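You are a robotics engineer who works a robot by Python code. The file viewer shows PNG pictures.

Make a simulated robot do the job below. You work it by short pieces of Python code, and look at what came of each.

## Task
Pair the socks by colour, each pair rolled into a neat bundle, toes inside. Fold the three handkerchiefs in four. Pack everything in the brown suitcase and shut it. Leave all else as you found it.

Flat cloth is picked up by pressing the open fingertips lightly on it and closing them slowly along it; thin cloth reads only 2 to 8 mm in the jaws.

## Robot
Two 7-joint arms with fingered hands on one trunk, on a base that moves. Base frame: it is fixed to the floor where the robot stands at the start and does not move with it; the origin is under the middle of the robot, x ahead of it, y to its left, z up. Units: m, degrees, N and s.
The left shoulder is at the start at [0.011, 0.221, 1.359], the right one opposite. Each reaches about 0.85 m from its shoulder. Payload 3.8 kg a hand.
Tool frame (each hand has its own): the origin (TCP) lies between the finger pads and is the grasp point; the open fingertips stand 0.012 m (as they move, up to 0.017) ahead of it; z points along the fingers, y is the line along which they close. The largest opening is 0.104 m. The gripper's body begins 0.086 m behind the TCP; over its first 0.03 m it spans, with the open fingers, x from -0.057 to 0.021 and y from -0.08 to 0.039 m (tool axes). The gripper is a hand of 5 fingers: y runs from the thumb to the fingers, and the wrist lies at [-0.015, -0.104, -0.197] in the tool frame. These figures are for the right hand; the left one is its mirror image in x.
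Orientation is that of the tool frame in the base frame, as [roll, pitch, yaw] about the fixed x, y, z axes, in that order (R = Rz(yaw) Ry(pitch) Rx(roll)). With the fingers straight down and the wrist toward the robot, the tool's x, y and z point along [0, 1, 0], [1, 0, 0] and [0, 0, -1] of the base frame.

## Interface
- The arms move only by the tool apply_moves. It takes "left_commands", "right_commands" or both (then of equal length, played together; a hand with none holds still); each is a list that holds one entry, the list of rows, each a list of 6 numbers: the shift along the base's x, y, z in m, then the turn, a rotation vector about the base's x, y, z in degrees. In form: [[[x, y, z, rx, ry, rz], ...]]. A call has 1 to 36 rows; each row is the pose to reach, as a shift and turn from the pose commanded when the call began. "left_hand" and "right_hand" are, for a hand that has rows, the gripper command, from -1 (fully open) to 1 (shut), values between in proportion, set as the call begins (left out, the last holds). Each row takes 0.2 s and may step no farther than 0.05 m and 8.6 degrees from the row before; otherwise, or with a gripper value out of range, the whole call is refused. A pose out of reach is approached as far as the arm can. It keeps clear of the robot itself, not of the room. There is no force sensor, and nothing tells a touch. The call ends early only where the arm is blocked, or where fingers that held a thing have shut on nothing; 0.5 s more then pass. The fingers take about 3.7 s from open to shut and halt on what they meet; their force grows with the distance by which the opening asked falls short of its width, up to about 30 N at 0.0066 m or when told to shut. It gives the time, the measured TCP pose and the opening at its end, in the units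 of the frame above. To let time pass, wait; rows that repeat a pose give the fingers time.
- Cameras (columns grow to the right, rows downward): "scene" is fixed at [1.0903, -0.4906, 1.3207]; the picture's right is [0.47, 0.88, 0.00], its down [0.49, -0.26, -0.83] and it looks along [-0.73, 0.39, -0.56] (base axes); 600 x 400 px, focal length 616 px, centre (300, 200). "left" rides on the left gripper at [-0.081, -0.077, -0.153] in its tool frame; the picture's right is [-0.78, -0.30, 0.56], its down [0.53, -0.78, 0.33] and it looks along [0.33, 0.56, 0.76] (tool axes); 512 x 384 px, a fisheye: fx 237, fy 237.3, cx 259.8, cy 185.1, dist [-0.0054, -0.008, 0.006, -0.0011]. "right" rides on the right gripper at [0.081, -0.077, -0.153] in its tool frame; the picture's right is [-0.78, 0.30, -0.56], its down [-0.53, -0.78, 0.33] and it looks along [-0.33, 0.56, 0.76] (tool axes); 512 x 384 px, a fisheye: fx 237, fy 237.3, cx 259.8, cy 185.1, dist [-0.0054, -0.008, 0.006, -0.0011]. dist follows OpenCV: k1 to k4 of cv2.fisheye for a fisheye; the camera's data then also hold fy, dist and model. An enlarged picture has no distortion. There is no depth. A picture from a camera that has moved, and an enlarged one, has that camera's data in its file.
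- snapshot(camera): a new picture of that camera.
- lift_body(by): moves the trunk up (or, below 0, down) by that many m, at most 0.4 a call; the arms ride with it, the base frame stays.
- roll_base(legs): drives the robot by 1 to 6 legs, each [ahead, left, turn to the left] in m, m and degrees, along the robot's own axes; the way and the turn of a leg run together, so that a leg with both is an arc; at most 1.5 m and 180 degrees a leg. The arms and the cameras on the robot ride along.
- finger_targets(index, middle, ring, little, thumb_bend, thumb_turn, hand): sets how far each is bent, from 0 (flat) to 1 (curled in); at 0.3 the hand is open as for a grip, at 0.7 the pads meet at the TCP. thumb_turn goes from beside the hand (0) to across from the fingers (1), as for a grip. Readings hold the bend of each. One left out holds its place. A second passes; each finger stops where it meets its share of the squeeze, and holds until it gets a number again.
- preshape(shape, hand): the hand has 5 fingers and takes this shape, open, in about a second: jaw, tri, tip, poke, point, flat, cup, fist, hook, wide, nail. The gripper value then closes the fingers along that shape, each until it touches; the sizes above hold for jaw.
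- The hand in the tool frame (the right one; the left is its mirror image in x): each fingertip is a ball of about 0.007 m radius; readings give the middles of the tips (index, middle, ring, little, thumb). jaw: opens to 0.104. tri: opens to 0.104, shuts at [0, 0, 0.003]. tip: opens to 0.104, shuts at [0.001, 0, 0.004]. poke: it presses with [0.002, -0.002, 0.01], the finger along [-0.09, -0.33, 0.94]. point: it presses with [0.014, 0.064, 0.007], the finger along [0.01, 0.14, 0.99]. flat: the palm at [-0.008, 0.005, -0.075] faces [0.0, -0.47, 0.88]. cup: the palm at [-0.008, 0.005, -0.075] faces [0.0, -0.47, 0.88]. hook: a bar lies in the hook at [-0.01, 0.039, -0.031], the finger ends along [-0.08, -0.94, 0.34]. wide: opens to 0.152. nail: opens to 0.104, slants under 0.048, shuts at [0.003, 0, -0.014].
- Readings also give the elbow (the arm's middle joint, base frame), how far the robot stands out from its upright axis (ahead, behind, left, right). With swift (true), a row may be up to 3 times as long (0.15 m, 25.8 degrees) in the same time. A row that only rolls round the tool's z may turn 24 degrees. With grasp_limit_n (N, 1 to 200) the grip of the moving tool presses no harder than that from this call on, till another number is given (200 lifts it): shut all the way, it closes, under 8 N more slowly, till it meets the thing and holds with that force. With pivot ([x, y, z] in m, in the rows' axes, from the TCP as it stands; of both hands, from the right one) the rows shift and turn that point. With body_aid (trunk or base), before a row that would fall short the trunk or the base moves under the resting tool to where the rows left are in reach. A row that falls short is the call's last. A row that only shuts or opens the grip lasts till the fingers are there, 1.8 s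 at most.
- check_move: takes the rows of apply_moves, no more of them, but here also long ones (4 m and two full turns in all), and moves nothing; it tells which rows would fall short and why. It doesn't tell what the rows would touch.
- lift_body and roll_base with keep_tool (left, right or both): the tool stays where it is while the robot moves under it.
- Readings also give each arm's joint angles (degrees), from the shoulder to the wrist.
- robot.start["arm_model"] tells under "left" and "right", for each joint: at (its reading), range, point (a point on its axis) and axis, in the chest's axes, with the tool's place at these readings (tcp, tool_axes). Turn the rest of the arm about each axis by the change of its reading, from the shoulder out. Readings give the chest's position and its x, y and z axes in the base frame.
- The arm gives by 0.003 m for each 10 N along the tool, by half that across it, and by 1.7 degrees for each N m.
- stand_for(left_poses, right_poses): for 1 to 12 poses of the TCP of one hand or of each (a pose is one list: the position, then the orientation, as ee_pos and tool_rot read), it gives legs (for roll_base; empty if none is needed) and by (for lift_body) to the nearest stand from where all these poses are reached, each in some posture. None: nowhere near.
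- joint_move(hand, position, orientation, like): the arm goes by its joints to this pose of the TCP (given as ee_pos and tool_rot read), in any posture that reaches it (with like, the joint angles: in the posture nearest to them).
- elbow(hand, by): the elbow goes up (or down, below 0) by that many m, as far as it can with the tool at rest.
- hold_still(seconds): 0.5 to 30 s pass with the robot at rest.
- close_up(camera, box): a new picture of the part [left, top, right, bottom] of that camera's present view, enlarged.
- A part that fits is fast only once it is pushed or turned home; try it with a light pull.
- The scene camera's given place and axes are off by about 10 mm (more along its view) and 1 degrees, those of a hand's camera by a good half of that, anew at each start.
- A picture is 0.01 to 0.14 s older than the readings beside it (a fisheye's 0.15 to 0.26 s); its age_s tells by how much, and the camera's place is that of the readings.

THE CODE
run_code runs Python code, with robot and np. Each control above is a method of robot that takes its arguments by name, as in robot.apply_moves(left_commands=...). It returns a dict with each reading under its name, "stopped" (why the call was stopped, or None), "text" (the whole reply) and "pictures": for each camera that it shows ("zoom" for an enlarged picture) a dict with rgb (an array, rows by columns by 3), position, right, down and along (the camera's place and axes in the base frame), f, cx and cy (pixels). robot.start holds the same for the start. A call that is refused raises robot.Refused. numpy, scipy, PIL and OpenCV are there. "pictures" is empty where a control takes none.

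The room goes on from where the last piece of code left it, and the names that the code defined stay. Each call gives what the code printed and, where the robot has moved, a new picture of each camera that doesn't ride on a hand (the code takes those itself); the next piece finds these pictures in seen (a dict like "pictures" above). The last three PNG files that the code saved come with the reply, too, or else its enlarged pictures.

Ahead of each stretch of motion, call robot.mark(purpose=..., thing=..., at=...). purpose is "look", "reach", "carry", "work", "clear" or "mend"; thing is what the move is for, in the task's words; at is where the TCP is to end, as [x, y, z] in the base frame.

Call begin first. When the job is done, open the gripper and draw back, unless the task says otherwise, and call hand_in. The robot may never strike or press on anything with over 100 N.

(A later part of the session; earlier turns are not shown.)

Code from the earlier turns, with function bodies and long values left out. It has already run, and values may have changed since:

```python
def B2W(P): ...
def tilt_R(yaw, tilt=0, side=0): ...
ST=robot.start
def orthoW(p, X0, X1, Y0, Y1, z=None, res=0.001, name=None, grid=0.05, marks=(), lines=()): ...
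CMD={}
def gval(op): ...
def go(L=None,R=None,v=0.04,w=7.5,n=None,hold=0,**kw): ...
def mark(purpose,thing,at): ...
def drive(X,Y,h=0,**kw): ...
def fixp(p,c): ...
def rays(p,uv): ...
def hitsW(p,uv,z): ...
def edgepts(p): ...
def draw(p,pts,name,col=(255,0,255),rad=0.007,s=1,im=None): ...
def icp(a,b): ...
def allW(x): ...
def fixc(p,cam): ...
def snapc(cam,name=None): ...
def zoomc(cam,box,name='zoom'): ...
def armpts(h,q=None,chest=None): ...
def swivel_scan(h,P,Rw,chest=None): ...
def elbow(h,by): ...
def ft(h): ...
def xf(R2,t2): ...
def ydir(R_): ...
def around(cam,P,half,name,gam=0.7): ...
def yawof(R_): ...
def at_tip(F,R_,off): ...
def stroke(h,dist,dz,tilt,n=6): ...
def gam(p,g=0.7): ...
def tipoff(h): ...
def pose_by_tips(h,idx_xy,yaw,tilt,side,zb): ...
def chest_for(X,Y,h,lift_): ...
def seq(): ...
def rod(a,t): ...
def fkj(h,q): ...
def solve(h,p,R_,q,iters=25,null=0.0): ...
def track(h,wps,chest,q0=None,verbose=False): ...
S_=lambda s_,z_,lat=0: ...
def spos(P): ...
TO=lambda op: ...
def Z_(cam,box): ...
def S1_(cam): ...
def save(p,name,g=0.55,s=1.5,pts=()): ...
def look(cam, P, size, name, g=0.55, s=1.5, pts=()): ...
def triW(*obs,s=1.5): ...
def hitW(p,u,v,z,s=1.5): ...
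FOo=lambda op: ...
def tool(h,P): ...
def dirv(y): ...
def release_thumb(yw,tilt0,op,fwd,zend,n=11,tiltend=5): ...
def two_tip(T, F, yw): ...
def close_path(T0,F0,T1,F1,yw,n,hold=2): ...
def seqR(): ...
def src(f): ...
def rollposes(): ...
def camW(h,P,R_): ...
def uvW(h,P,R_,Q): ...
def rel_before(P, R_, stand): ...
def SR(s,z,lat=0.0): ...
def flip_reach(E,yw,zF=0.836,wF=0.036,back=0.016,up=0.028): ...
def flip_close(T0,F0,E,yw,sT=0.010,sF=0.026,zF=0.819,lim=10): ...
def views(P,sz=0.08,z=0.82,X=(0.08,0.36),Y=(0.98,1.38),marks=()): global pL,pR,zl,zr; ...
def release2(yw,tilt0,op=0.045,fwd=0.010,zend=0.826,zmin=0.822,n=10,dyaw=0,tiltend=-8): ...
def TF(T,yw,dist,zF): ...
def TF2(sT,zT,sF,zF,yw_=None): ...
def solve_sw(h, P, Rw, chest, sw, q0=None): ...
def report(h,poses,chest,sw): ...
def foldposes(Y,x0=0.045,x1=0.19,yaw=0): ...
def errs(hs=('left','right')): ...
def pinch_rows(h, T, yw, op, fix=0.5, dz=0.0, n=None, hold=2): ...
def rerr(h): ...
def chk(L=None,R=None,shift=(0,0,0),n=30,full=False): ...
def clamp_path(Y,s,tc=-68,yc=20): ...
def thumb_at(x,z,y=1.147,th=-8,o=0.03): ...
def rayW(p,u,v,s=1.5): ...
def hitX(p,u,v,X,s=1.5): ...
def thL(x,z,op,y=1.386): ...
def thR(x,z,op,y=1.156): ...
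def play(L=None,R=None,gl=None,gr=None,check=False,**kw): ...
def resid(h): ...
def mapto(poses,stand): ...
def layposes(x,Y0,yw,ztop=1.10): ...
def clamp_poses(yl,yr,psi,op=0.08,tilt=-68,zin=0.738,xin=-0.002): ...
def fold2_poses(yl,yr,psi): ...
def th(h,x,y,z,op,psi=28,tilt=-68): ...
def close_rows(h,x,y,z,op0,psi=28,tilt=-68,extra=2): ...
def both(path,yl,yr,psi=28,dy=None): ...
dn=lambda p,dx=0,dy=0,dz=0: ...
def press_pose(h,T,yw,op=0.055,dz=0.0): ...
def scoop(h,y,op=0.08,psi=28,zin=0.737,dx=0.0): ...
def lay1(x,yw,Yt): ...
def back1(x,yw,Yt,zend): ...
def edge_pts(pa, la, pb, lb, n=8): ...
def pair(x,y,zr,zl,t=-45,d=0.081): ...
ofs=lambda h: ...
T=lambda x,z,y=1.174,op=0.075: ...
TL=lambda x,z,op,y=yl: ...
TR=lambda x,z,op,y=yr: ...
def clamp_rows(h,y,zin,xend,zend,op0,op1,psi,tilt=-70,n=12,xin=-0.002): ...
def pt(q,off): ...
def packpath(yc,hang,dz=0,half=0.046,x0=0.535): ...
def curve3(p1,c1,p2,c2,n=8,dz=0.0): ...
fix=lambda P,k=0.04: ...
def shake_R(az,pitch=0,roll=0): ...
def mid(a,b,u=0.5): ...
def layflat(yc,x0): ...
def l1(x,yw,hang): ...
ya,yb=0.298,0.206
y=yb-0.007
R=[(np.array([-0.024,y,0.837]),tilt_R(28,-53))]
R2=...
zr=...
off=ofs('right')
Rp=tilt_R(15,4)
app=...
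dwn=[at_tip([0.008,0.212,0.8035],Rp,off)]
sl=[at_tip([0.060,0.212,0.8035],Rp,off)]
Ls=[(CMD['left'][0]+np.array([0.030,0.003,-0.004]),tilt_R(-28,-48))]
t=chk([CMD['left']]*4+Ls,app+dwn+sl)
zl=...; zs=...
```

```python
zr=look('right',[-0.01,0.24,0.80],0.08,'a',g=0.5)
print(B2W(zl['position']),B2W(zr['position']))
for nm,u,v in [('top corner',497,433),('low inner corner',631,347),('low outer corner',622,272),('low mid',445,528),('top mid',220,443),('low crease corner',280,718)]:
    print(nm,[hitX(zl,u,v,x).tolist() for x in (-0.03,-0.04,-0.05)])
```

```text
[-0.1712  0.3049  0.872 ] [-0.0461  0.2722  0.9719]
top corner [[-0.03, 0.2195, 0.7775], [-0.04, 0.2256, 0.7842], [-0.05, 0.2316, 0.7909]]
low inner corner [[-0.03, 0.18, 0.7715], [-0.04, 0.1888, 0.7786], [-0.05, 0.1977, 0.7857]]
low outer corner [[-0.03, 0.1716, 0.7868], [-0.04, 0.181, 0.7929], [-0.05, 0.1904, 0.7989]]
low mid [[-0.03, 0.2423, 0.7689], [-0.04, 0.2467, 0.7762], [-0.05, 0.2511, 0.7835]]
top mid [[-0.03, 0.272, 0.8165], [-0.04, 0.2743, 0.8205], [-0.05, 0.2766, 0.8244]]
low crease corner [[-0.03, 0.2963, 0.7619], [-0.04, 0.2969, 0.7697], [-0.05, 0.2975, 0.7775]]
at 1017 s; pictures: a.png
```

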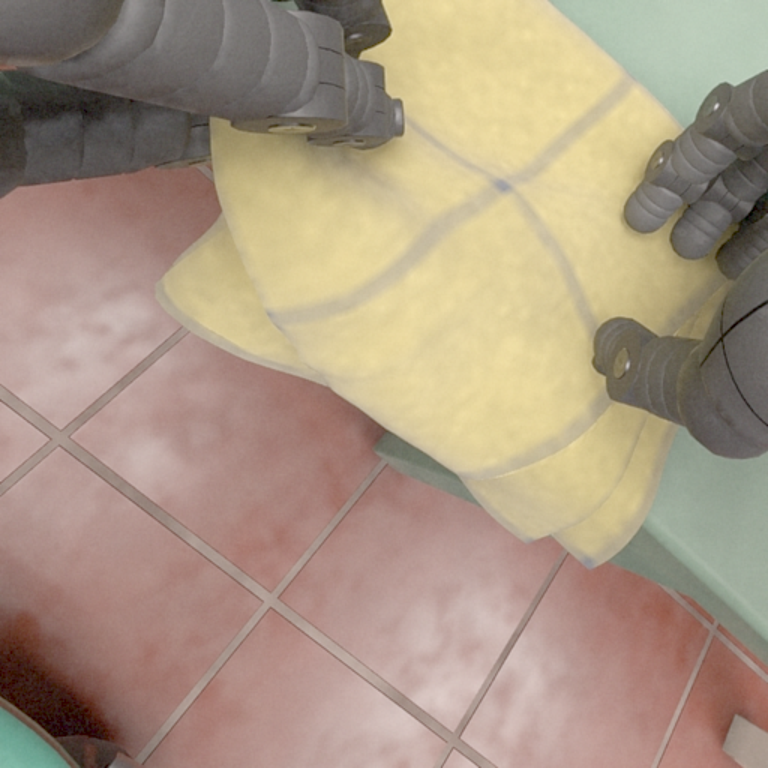

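```python
Rr=[at_tip([0.060,0.212,0.804],tilt_R(15,15),off)]
Ls=[(np.array([0.0,0.288,0.833]),tilt_R(-26,-48)),(np.array([-0.014,0.273,0.828]),tilt_R(-22,-50))]
t=chk(Ls,Rr*2); print(t)
if t.startswith('every'):
    mark('work','yellow handkerchief',Ls[-1][0])
    r=go(Ls,Rr*2,v=0.008,w=3); errs(('right',))
    pR=S1_('right'); orthoW(gam(pR,0.55),-0.08,0.16,0.13,0.37,z=0.808,res=0.0004,name='a',grid=0.02)
    zl=look('left',[-0.02,0.22,0.80],0.075,'b',g=0.5); zr=look('right',[-0.01,0.24,0.80],0.08,'c',g=0.5)
```

```text
every row is in reach
t1018.6 left [-0.0136  0.2732  0.8283] err [0.0004 0.0002 0.0003] 0.2 deg open 0.0 q [63.2, 38.1, -115.2, 104.4, -54.3, -65.4, 124.0]
t1018.6 right [0.0412 0.2095 0.8138] err [-0.0006 -0.0002  0.0011] 0.1 deg open 0.0273 q [41.4, 11.2, -41.1, 80.4, 22.9, -81.9, 22.8]
right z cmd 0.8127 meas 0.8138 tips z [0.8049 0.8054 0.8083 0.8188 0.8159] tool [[0.0058, 0.0193, 0.0041], [-0.0104, 0.0196, 0.0035], [-0.0005, -0.0212, 0.0035]]
at 1019 s; pictures: scene, a.png, b.png, c.png
```

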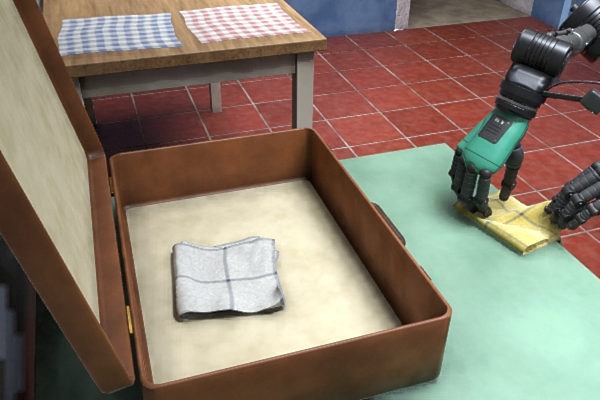

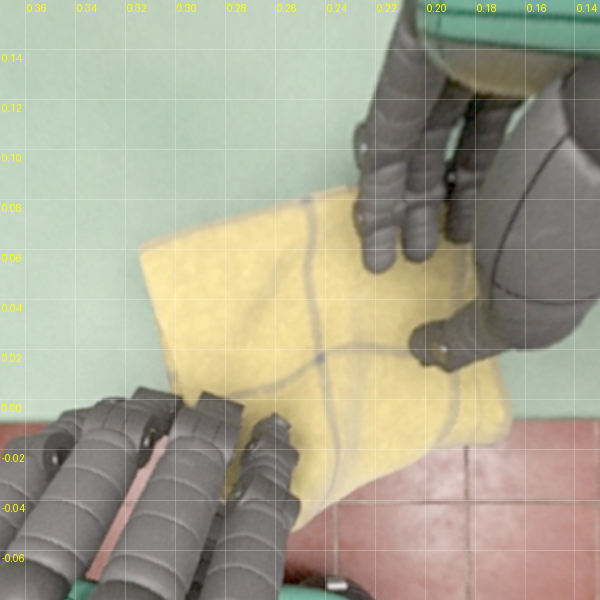

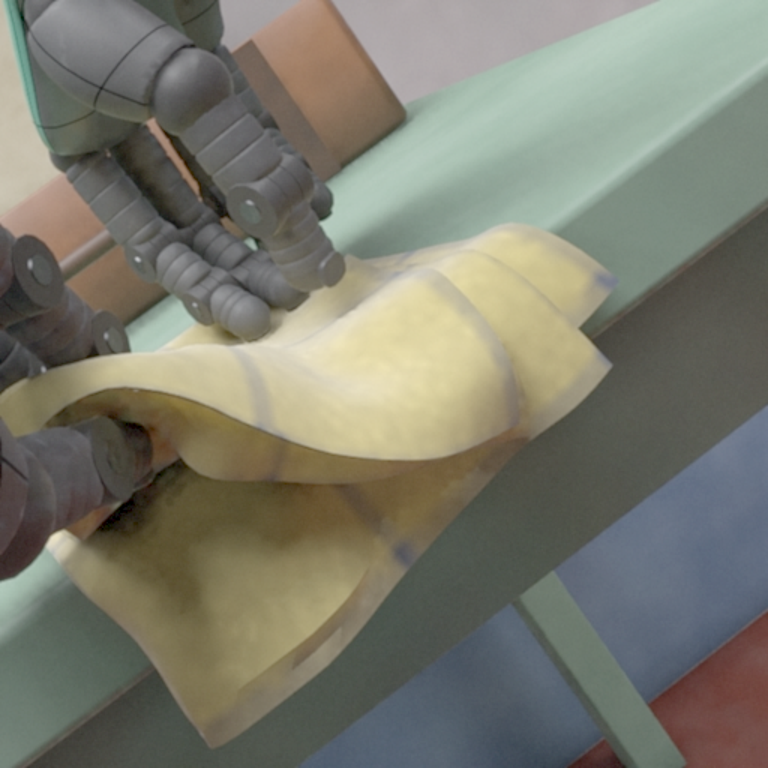

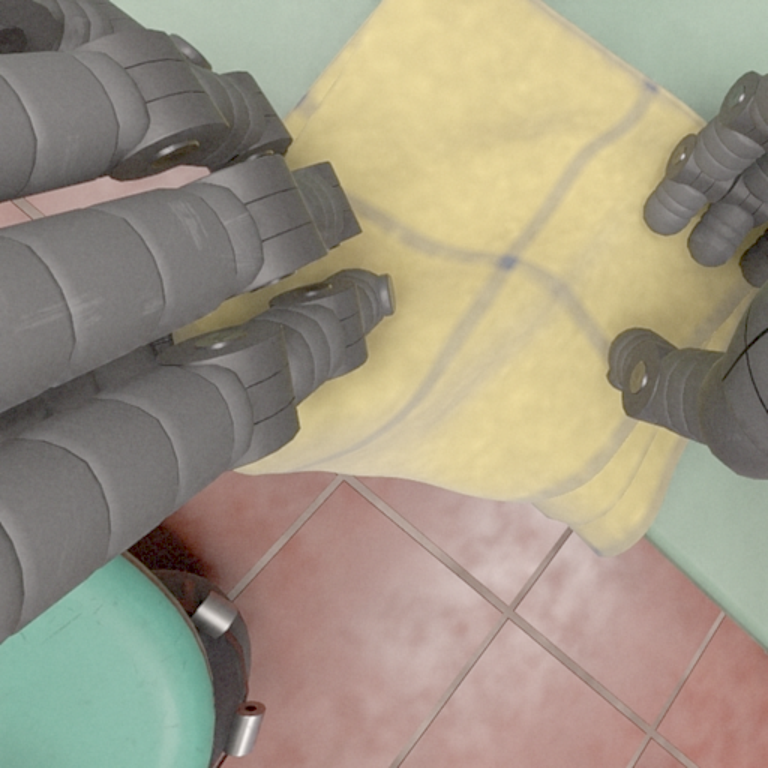

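```python
y=0.273
L=[(np.array([-0.018,y,0.834]),tilt_R(-23,-52))]
L2=[(np.array([-0.045,y+0.008,0.830]),tilt_R(-24,-54)),(np.array([-0.075,y+0.018,0.824]),tilt_R(-26,-58)),(np.array([-0.095,y+0.024,0.815]),tilt_R(-26,-64))]
t=chk(L+L2,None); print(t)
if t.startswith('every'):
    mark('clear','yellow handkerchief',L2[-1][0])
    r=play(L*2,None,gl=gval(0.026))
    r=go(L2,None,v=0.012)
    pR=S1_('right'); orthoW(gam(pR,0.55),-0.08,0.16,0.13,0.37,z=0.808,res=0.0004,name='a',grid=0.02)
    zl=look('left',[-0.02,0.23,0.78],0.085,'b',g=0.5); zr=look('right',[-0.02,0.24,0.78],0.085,'c',g=0.5)
```

```text
every row is in reach
t1019.7 left [-0.0184  0.2731  0.8348] err [-0.0004  0.0001  0.0008] 0.2 deg open 0.0238 q [63.0, 39.0, -115.5, 105.1, -57.3, -65.8, 125.6]
t1021.8 left [-0.0957  0.2965  0.8152] err [-0.0007 -0.0005  0.0002] 0.1 deg open 0.0255 q [53.9, 40.5, -121.9, 101.9, -80.0, -80.4, 134.0]
at 1022 s; pictures: scene, a.png, b.png, c.png
```

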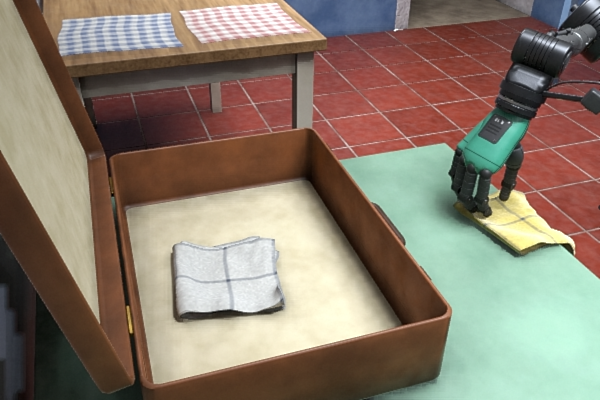

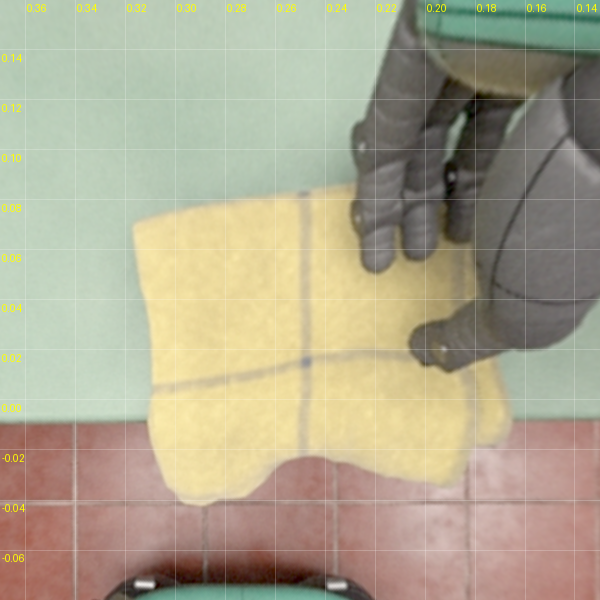

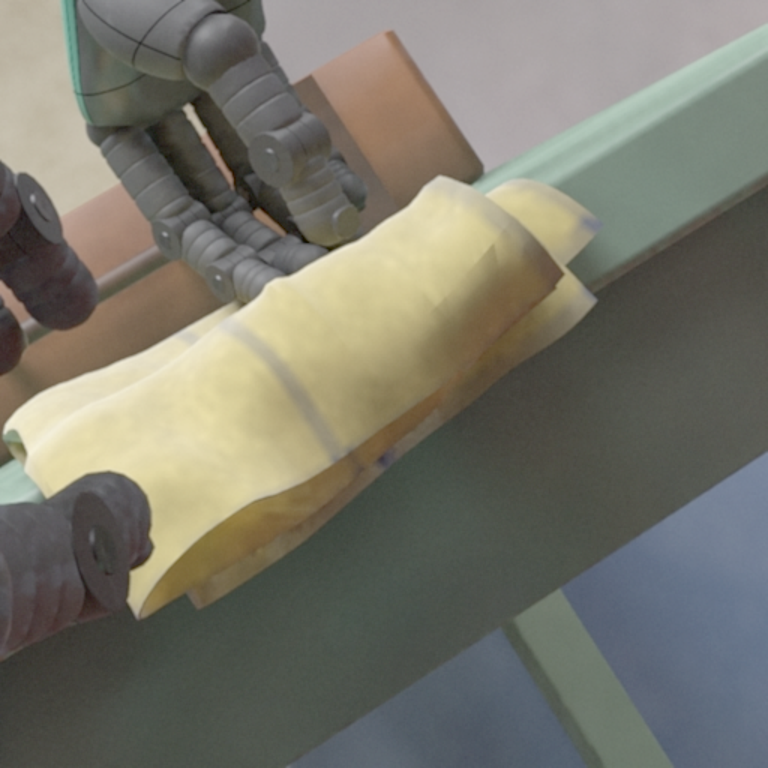

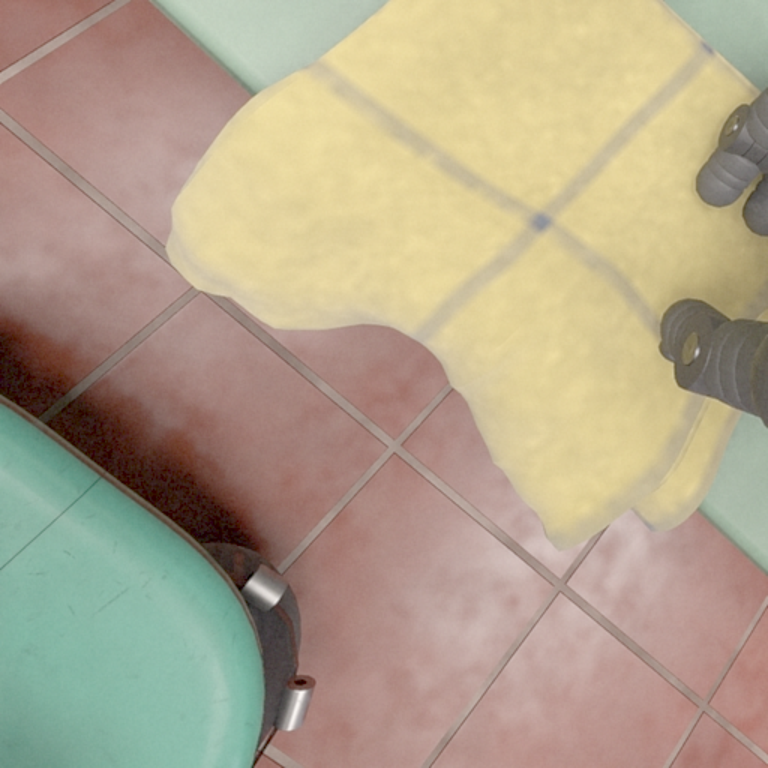

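```python
print('low crease corner',hitX(zl,198,608,-0.025),hitX(zl,198,608,-0.035),'low mid',hitX(zl,388,460,-0.02))
yl=0.277
aL,sL,cL=clamp_rows('left',yl,0.730,-0.036,0.790,0.092,0.066,25,xin=0.0,n=13)
Rr=[at_tip([0.047,0.212,0.804],tilt_R(15,15),off)]
t=chk(aL+sL+cL,None,n=36); print(t)
if t.startswith('every'):
    mark('reach','yellow handkerchief',sL[-1][0])
    r=go([th('left',-0.095,yl+0.012,0.755,0.092,25,-68),aL[0]],Rr*2,v=0.01,n=10,gl=gval(0.092))
    r=go(aL[1:],None,v=0.02,w=5)
    if resid('left')[0]<0.004: r=play(sL,None,gl=gval(0.066))
    zl=look('left',[-0.035,0.26,0.795],0.06,'b',g=0.5); zr=look('right',[-0.03,0.25,0.80],0.07,'c',g=0.5)
```

```text
low crease corner [-0.025   0.2936  0.7556] [-0.035   0.2938  0.7578] low mid [-0.02    0.2367  0.7598]
every row is in reach
t1024.4 left [-0.0499  0.2798  0.7923] err [-0.0001 -0.0003  0.0005] 0.2 deg open 0.0928 q [51.2, 30.0, -119.3, 83.5, -81.3, -83.6, 142.2]
t1024.4 right [0.0281 0.2095 0.8141] err [-0.0007 -0.0002  0.0014] 0.1 deg open 0.0275 q [39.5, 12.4, -41.2, 84.1, 22.4, -83.0, 23.9]
t1025.8 left [0.0139 0.2706 0.7825] err [-0.0003  0.0002  0.0007] 0.2 deg open 0.0928 q [51.9, 23.7, -115.9, 69.7, -79.9, -77.7, 150.0]
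t1028.8 left [-0.0264  0.2725  0.8297] err [-0.0005  0.0002  0.0001] 0.2 deg open 0.0664 q [56.2, 32.3, -118.1, 89.7, -78.4, -79.9, 139.4]
at 1029 s; pictures: scene, b.png, c.png
```

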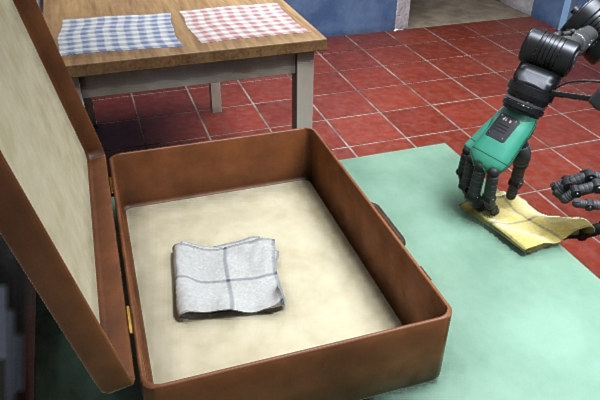

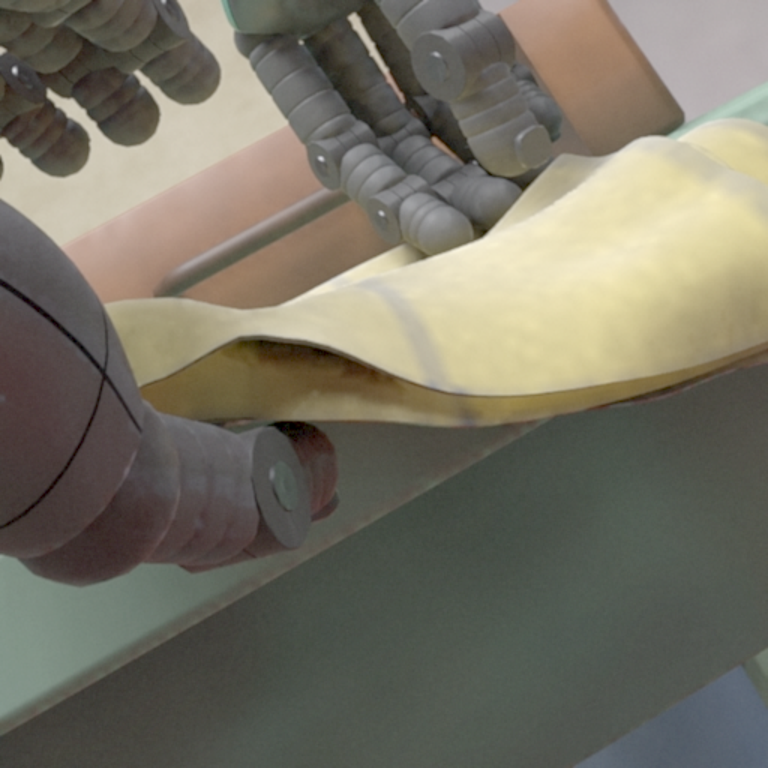

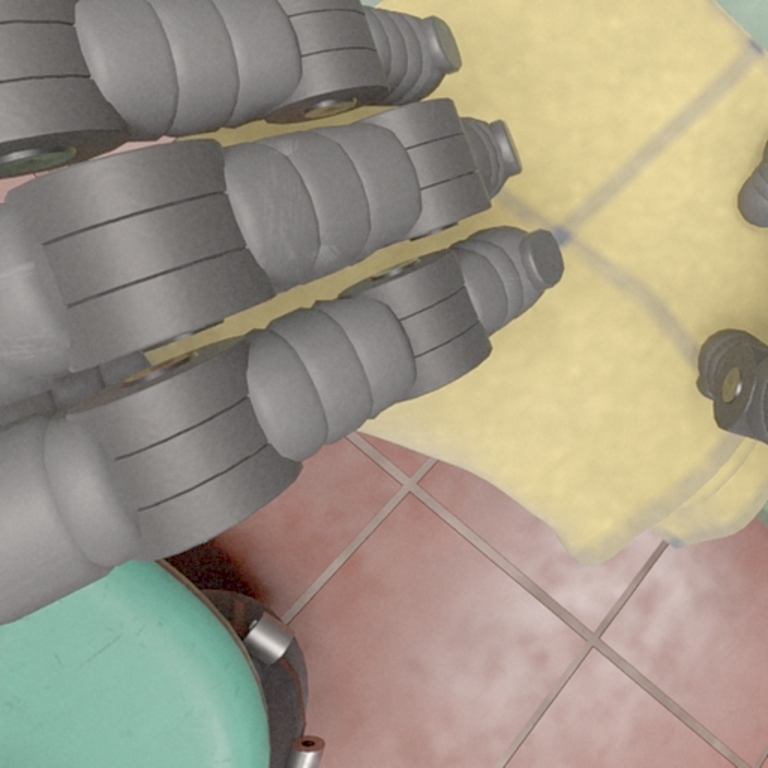

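```python
cL=[dn(p,0.002,0,0.002) for p in cL]
r=play(cL,None,gl=1,grasp_limit_n=12); print(ST['left_opening'])
yr=0.203
aR,sR,cR=clamp_rows('right',yr,0.730,-0.031,0.792,0.092,0.066,27,xin=0.0,n=13)
pre=[dn(CMD['right'],-0.003,-0.003,0.03),(np.array([-0.05,0.17,0.875]),tilt_R(24,-25)),(np.array([-0.085,0.175,0.83]),tilt_R(27,-58))]
t=chk(None,pre+aR+sR+cR,n=36); print(t)
if t.startswith('every'):
    mark('reach','yellow handkerchief',sR[-1][0])
    r=go(None,pre[:1],v=0.02)
    r=go(None,pre[1:]+aR[:1],v=0.03,w=7,gr=gval(0.092))
    zl=look('left',[-0.02,0.20,0.775],0.055,'a',g=0.5); zr=look('right',[-0.02,0.21,0.775],0.06,'b',g=0.5)
```

```text
t1032.3 left [-0.0338  0.2767  0.8015] err [ 0.0003 -0.0003  0.001 ] 0.3 deg open 0.0 q [52.6, 30.0, -118.3, 83.5, -80.3, -81.6, 142.5]
0.0
every row is in reach
t1033.1 right [0.0251 0.2064 0.8433] err [-0.0008 -0.0003  0.0006] 0.2 deg open 0.0258 q [40.5, 13.1, -39.9, 88.2, 23.5, -87.5, 24.2]
t1036.4 right [-0.0508  0.1999  0.7926] err [-0.0008  0.0005  0.0008] 0.4 deg open 0.0925 q [-12.8, 4.0, -13.2, 84.4, -18.5, 42.7, 17.6]
at 1036 s; pictures: scene, a.png, b.png
```

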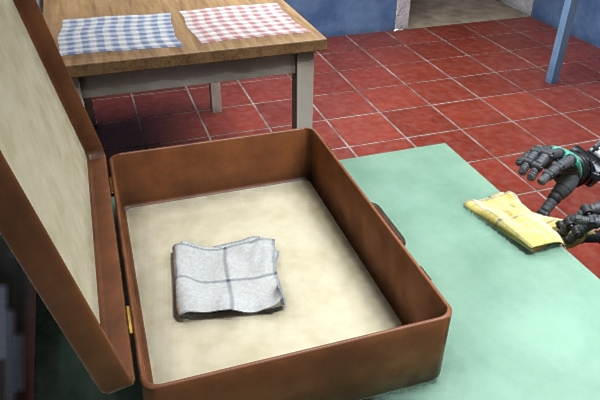

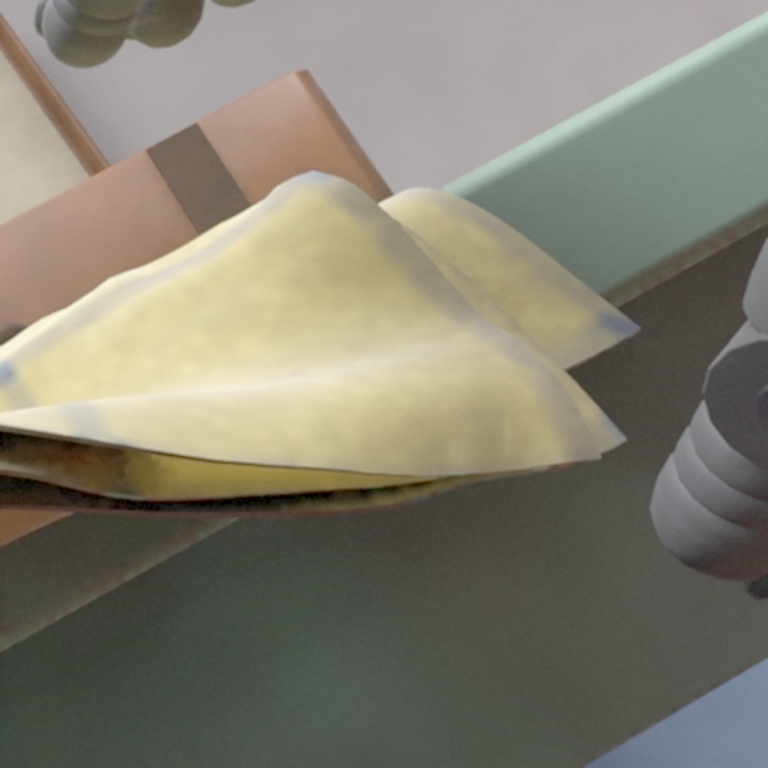

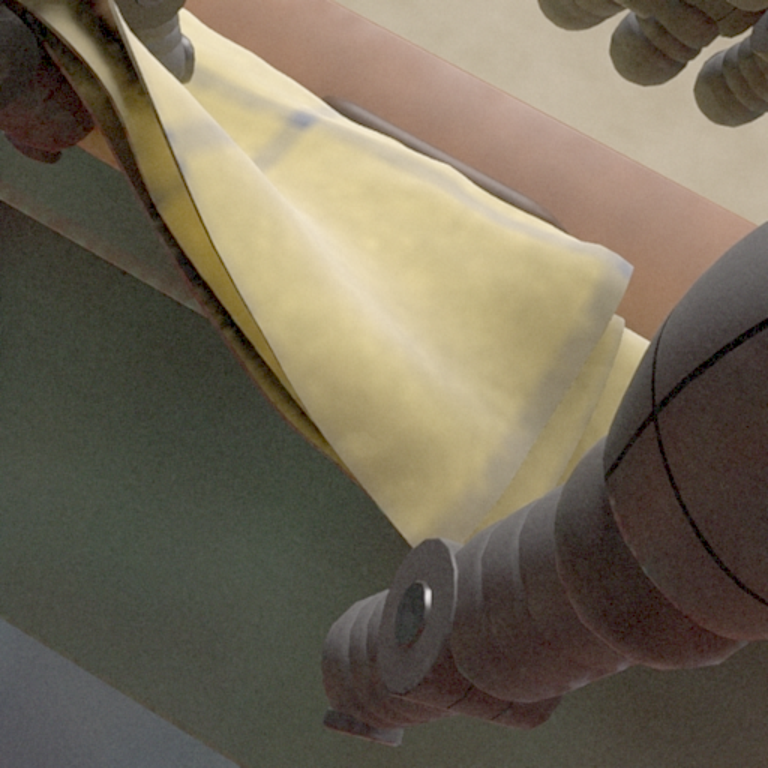

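```python
print([hitX(zl,600,458,x).tolist() for x in (-0.03,-0.045)],[hitX(zl,640,328,x).tolist() for x in (-0.02,-0.035)])
yr=0.206
aR,sR,cR=clamp_rows('right',yr,0.730,-0.031,0.792,0.092,0.066,27,xin=0.0,n=13)
r=go(None,aR[1:],v=0.02,w=5)
if resid('right')[0]<0.004: r=play(None,sR,gr=gval(0.066))
zl=look('left',[-0.035,0.205,0.80],0.045,'a',g=0.5); zr=look('right',[-0.035,0.22,0.80],0.06,'b',g=0.5)
```

```text
[[-0.03, 0.1817, 0.7496], [-0.045, 0.1893, 0.7519]] [[-0.02, 0.1592, 0.7616], [-0.035, 0.168, 0.7629]]
t1037.8 right [0.0136 0.2136 0.7817] err [-0.0003  0.0005 -0.0001] 0.2 deg open 0.0925 q [0.7, 3.0, -16.2, 70.3, -13.9, 43.0, 15.2]
t1040.9 right [-0.022   0.2114  0.8314] err [-0.001   0.0004 -0.0002] 0.2 deg open 0.0664 q [-9.8, 6.6, -16.9, 90.1, -14.1, 33.9, 16.4]
at 1041 s; pictures: scene, a.png, b.png
```

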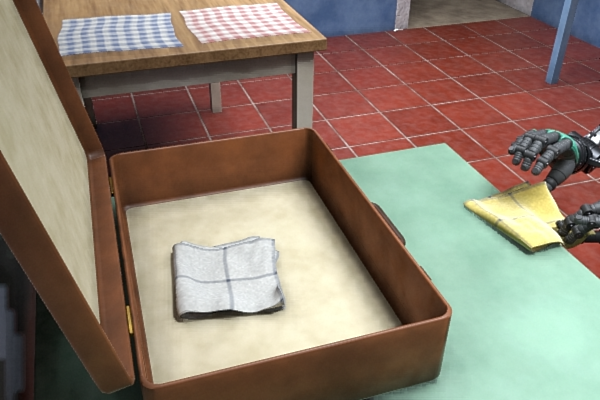

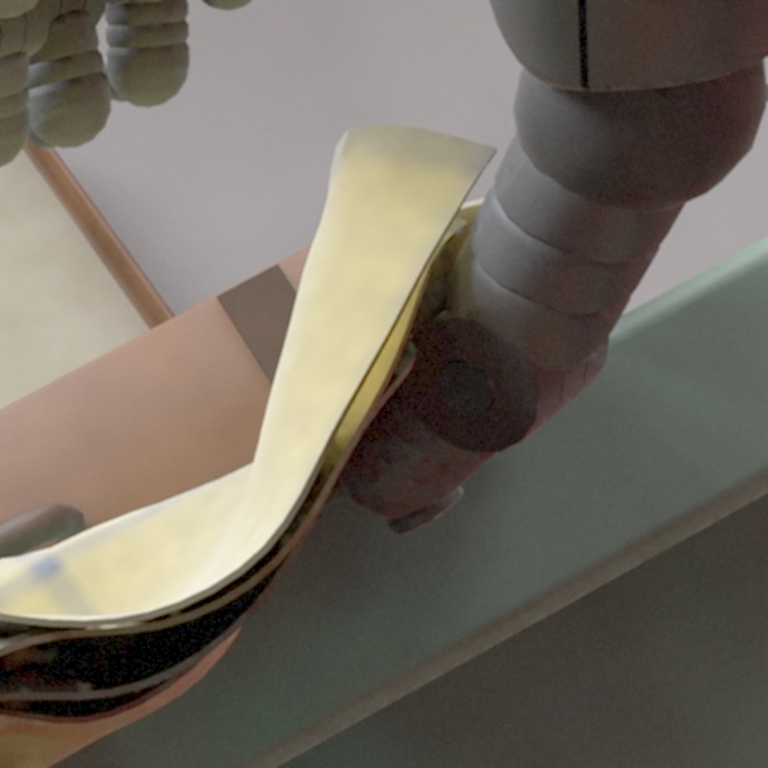

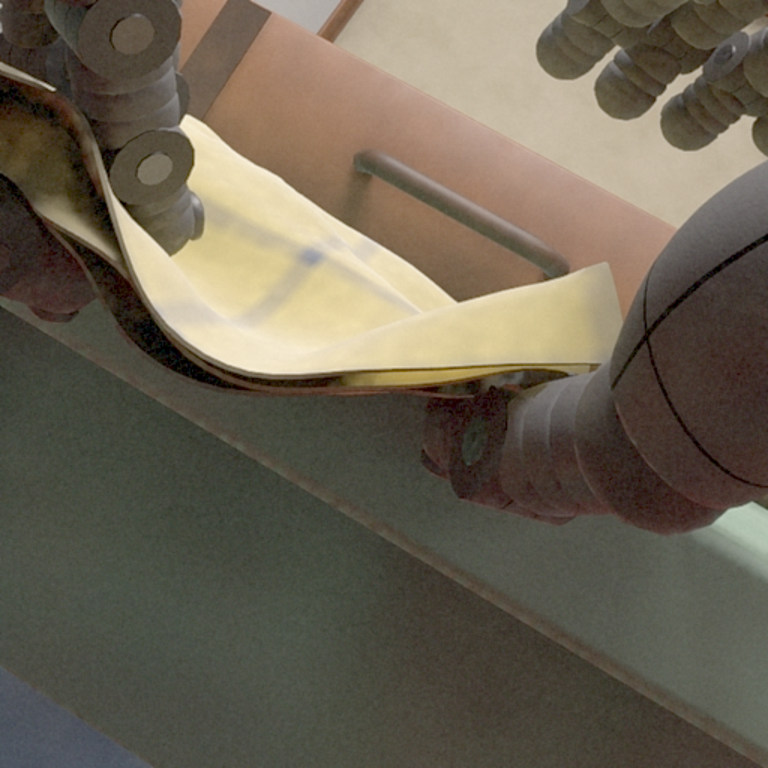

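```python
cR=[dn(p,0.001,0,0.001) for p in cR]
r=play(None,cR,gr=1,grasp_limit_n=12); print(ST['right_opening'])
up=[(-0.028,0.835,-60),(-0.003,0.90,-47),(0.01,0.97,-35),(0.03,1.05,-25)]
L,R=both(up,0.280,0.202); t=chk(L,R,n=36); print(t)
if t.startswith('every'):
    mark('carry','yellow handkerchief',[0.44,0.21,0.84])
    r=go(L,R,v=0.022,w=5)
    zl=look('left',[0.03,0.24,0.99],0.10,'a',g=0.55); zr=look('right',[0.03,0.24,0.99],0.10,'b',g=0.55)
```

```text
t1046.4 right [-0.0302  0.2058  0.8016] err [-0.0001 -0.0002  0.0001] 0.3 deg open 0.0 q [-9.3, 5.9, -16.3, 83.8, -13.6, 39.7, 15.1]
0.0
every row is in reach
t1049.6 left [0.0301 0.2802 1.0504] err [0.0001 0.0002 0.0004] 0.2 deg open 0.0 q [115.3, 46.4, -115.5, 121.6, 31.7, -41.5, 82.2]
t1049.6 right [0.0294 0.2025 1.0503] err [-0.0006  0.0005  0.0003] 0.2 deg open 0.0 q [39.8, 33.2, -34.0, 123.1, 29.6, -68.2, 25.4]
at 1050 s; pictures: scene, a.png, b.png
```

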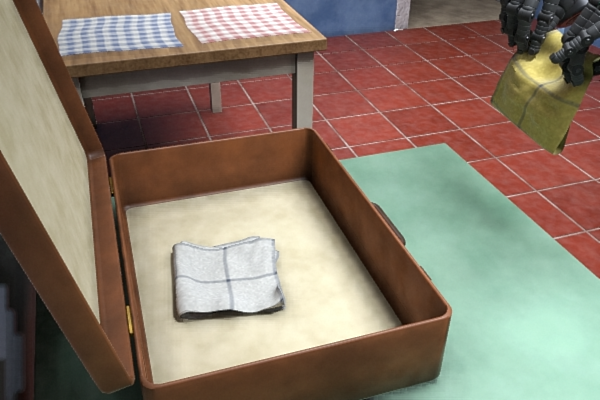

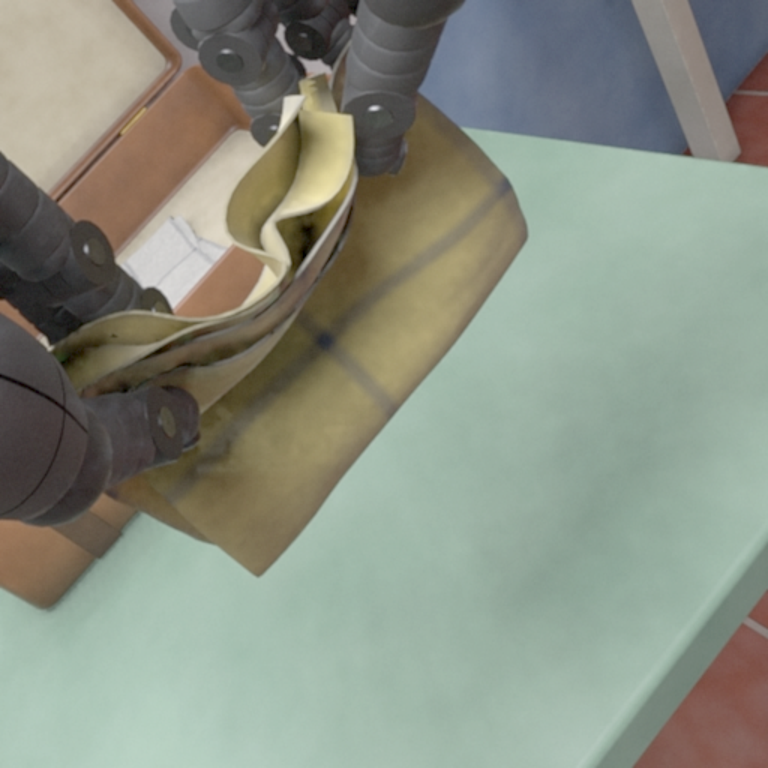

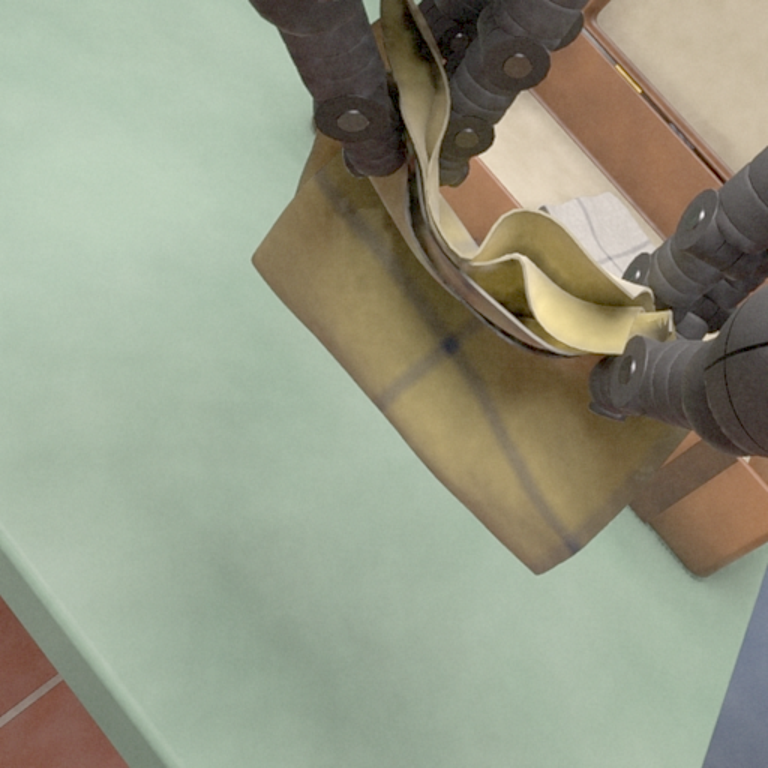

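```python
print(triW((zl,259,576),(zr,251,259)),triW((zl,528,236),(zr,538,574)))
st3=(-0.235,0.255,0); ya,yb=0.294,0.216
P=[(0.36,1.05,-26),(0.50,1.02,-28),(0.535,0.965,-31),(0.533,0.930,-31)]; P2=[(0.50,0.914,-30),(0.466,0.886,-28),(0.440,0.846,-27)]
L,R=both(P+P2,ya,yb)
t=chk(mapto(L,st3),mapto(R,st3),n=36); print(t)
if t.startswith('every'):
    r=drive(*st3)
    t=chk(L,R,n=36); print(t)
    if t.startswith('every'):
        r=go(L[:4],R[:4],v=0.03,w=5)
        r=go(L[4:],R[4:],v=0.013,w=5); errs()
    zl=look('left',[0.47,0.255,0.825],0.09,'a',g=0.6); zr=look('right',[0.47,0.255,0.825],0.09,'b',g=0.6); zs=look('scene',[0.47,0.255,0.83],0.10,'c',g=0.7)
```

```text
(array([0.0471, 0.3124, 0.9405]), array([0.0001, 0.0001])) (array([0.0356, 0.166 , 0.9626]), array([0.0005, 0.0005]))
every row is in reach
base [-0.2298  0.2556  0.4   ]
t1053.2 left [0.2876 0.2867 1.0513] err [0. 0. 0.] 0.0 deg open 0.0 q [115.2, 46.4, -115.5, 121.7, 31.5, -41.6, 82.4]
t1053.2 right [0.2882 0.2087 1.0512] err [0. 0. 0.] 0.0 deg open 0.0 q [39.8, 33.2, -34.0, 123.1, 29.6, -68.0, 25.4]
every row is in reach
t1056.5 left [0.5343 0.2939 0.9289] err [ 0.0013 -0.0001 -0.0011] 0.2 deg open 0.0 q [89.4, 9.9, -120.4, 39.3, 48.5, 2.6, 62.4]
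t1056.5 right [0.5342 0.2159 0.9291] err [ 0.0012 -0.0001 -0.0009] 0.1 deg open 0.0 q [61.6, 7.3, -39.5, 42.4, 54.7, -23.8, -20.4]
t1059.2 left [0.4411 0.2938 0.8461] err [ 0.0011 -0.0002  0.0001] 0.2 deg open 0.0 q [66.4, 26.5, -85.4, 67.2, 15.4, -15.7, 59.3]
t1059.2 right [0.4419 0.2167 0.8446] err [ 0.0019  0.0007 -0.0014] 0.2 deg open 0.0 q [40.5, 14.5, -37.3, 68.3, 31.9, -27.4, -0.9]
left z cmd 0.8460 meas 0.8461 tips z [0.8436 0.8422 0.8462 0.8767 0.8364] tool [[-0.008, 0.0006, 0.0031], [0.0112, 0.0013, 0.005], [-0.0005, -0.0135, 0.004]]
right z cmd 0.8460 meas 0.8446 tips z [0.8419 0.8418 0.8441 0.8564 0.8358] tool [[0.0046, 0.0045, 0.0054], [-0.009, 0.0046, 0.0055], [-0.0013, -0.0095, 0.005]]
at 1059 s; pictures: scene, a.png, b.png, c.png
```

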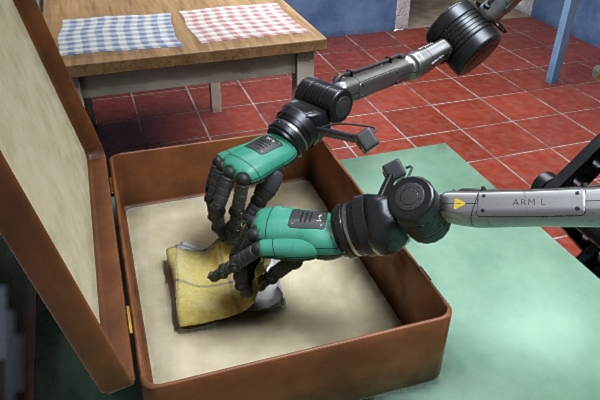

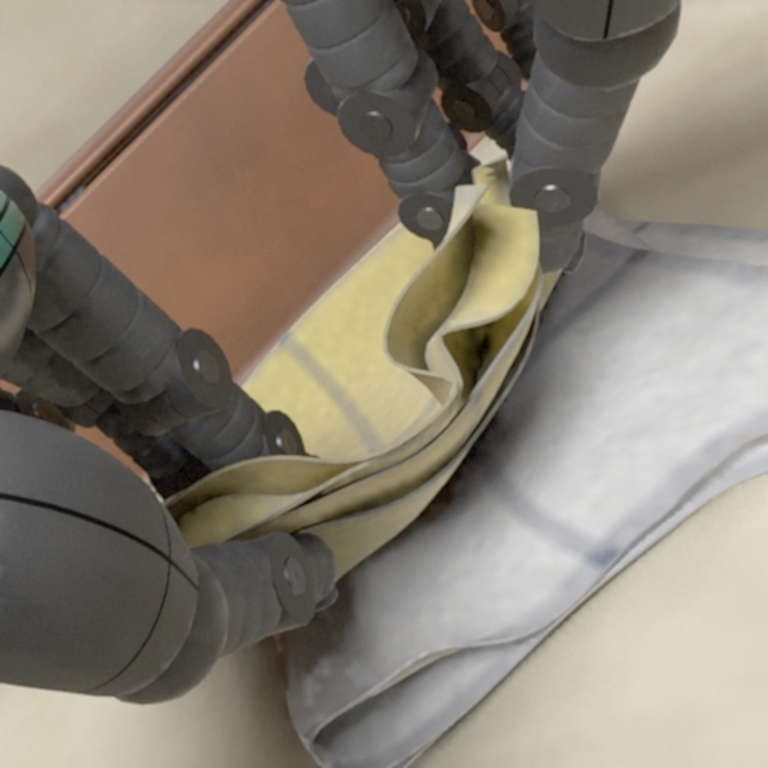

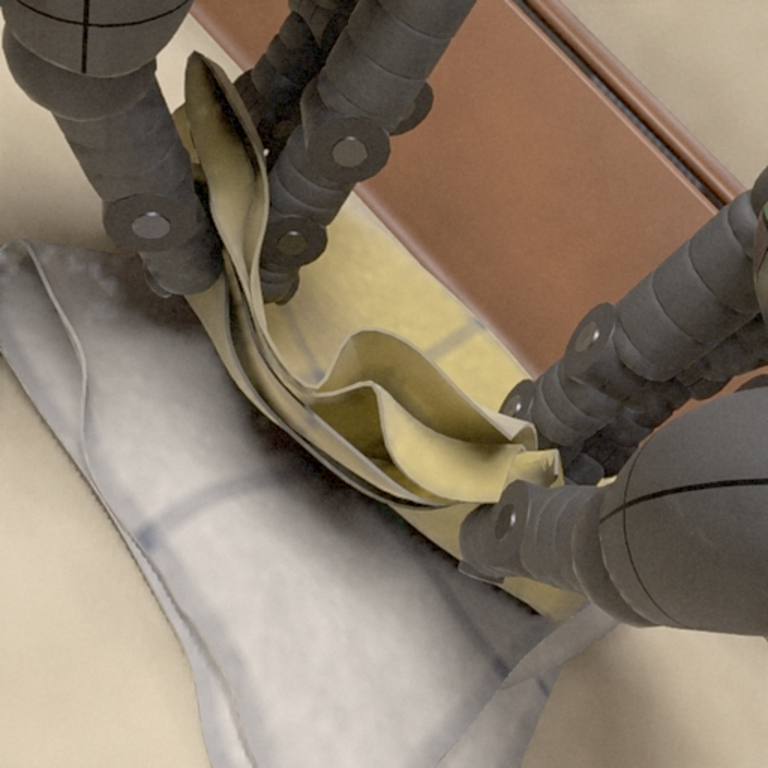

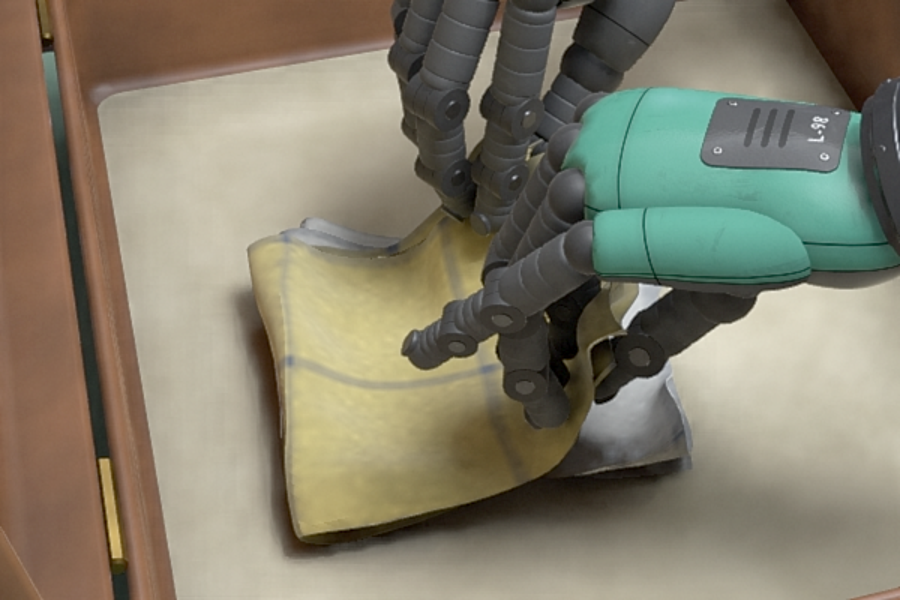

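```python
L,R=both([(0.418,0.845,-24),(0.392,0.848,-18),(0.383,0.875,-14),(0.378,0.95,-12)],ya,yb,dy=[0.007,0.016,0.022,0.035])
t=chk(L,R); print(t)
if t.startswith('every'):
    mark('clear','yellow handkerchief',R[-1][0])
    r=play([CMD['left']]*2,[CMD['right']]*2,gl=gval(0.024),gr=gval(0.024))
    r=go(L[:2],R[:2],v=0.01)
    r=go(L[2:],R[2:],v=0.03)
    zl=look('left',[0.47,0.255,0.82],0.11,'a',g=0.6); zr=look('right',[0.47,0.255,0.82],0.11,'b',g=0.6); zs=look('scene',[0.47,0.255,0.83],0.10,'c',g=0.7)
```

```text
every row is in reach
t1060.3 left [0.441  0.2941 0.8461] err [0.001  0.0001 0.0001] 0.2 deg open 0.0209 q [66.5, 26.5, -85.5, 67.2, 15.4, -15.7, 59.3]
t1060.3 right [0.4419 0.2165 0.8448] err [ 0.0019  0.0005 -0.0012] 0.2 deg open 0.0261 q [40.5, 14.5, -37.3, 68.3, 31.9, -27.5, -0.9]
t1062.1 left [0.3927 0.31   0.848 ] err [ 0.0007 -0.      0.    ] 0.2 deg open 0.0212 q [74.8, 33.6, -95.8, 80.8, 29.9, -25.4, 55.8]
t1062.1 right [0.3936 0.1996 0.8474] err [ 0.0016 -0.0004 -0.0006] 0.2 deg open 0.0258 q [37.0, 20.0, -37.3, 81.8, 29.0, -42.9, 6.0]
t1064.1 left [0.3789 0.3287 0.9498] err [ 0.0009 -0.0003 -0.0002] 0.4 deg open 0.0212 q [92.0, 39.8, -100.2, 91.6, 56.3, -35.8, 42.5]
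t1064.1 right [0.3791 0.1818 0.9488] err [ 0.0011  0.0008 -0.0012] 0.2 deg open 0.0258 q [44.5, 23.4, -34.2, 92.8, 34.8, -64.4, 8.5]
at 1064 s; pictures: scene, a.png, b.png, c.png
```

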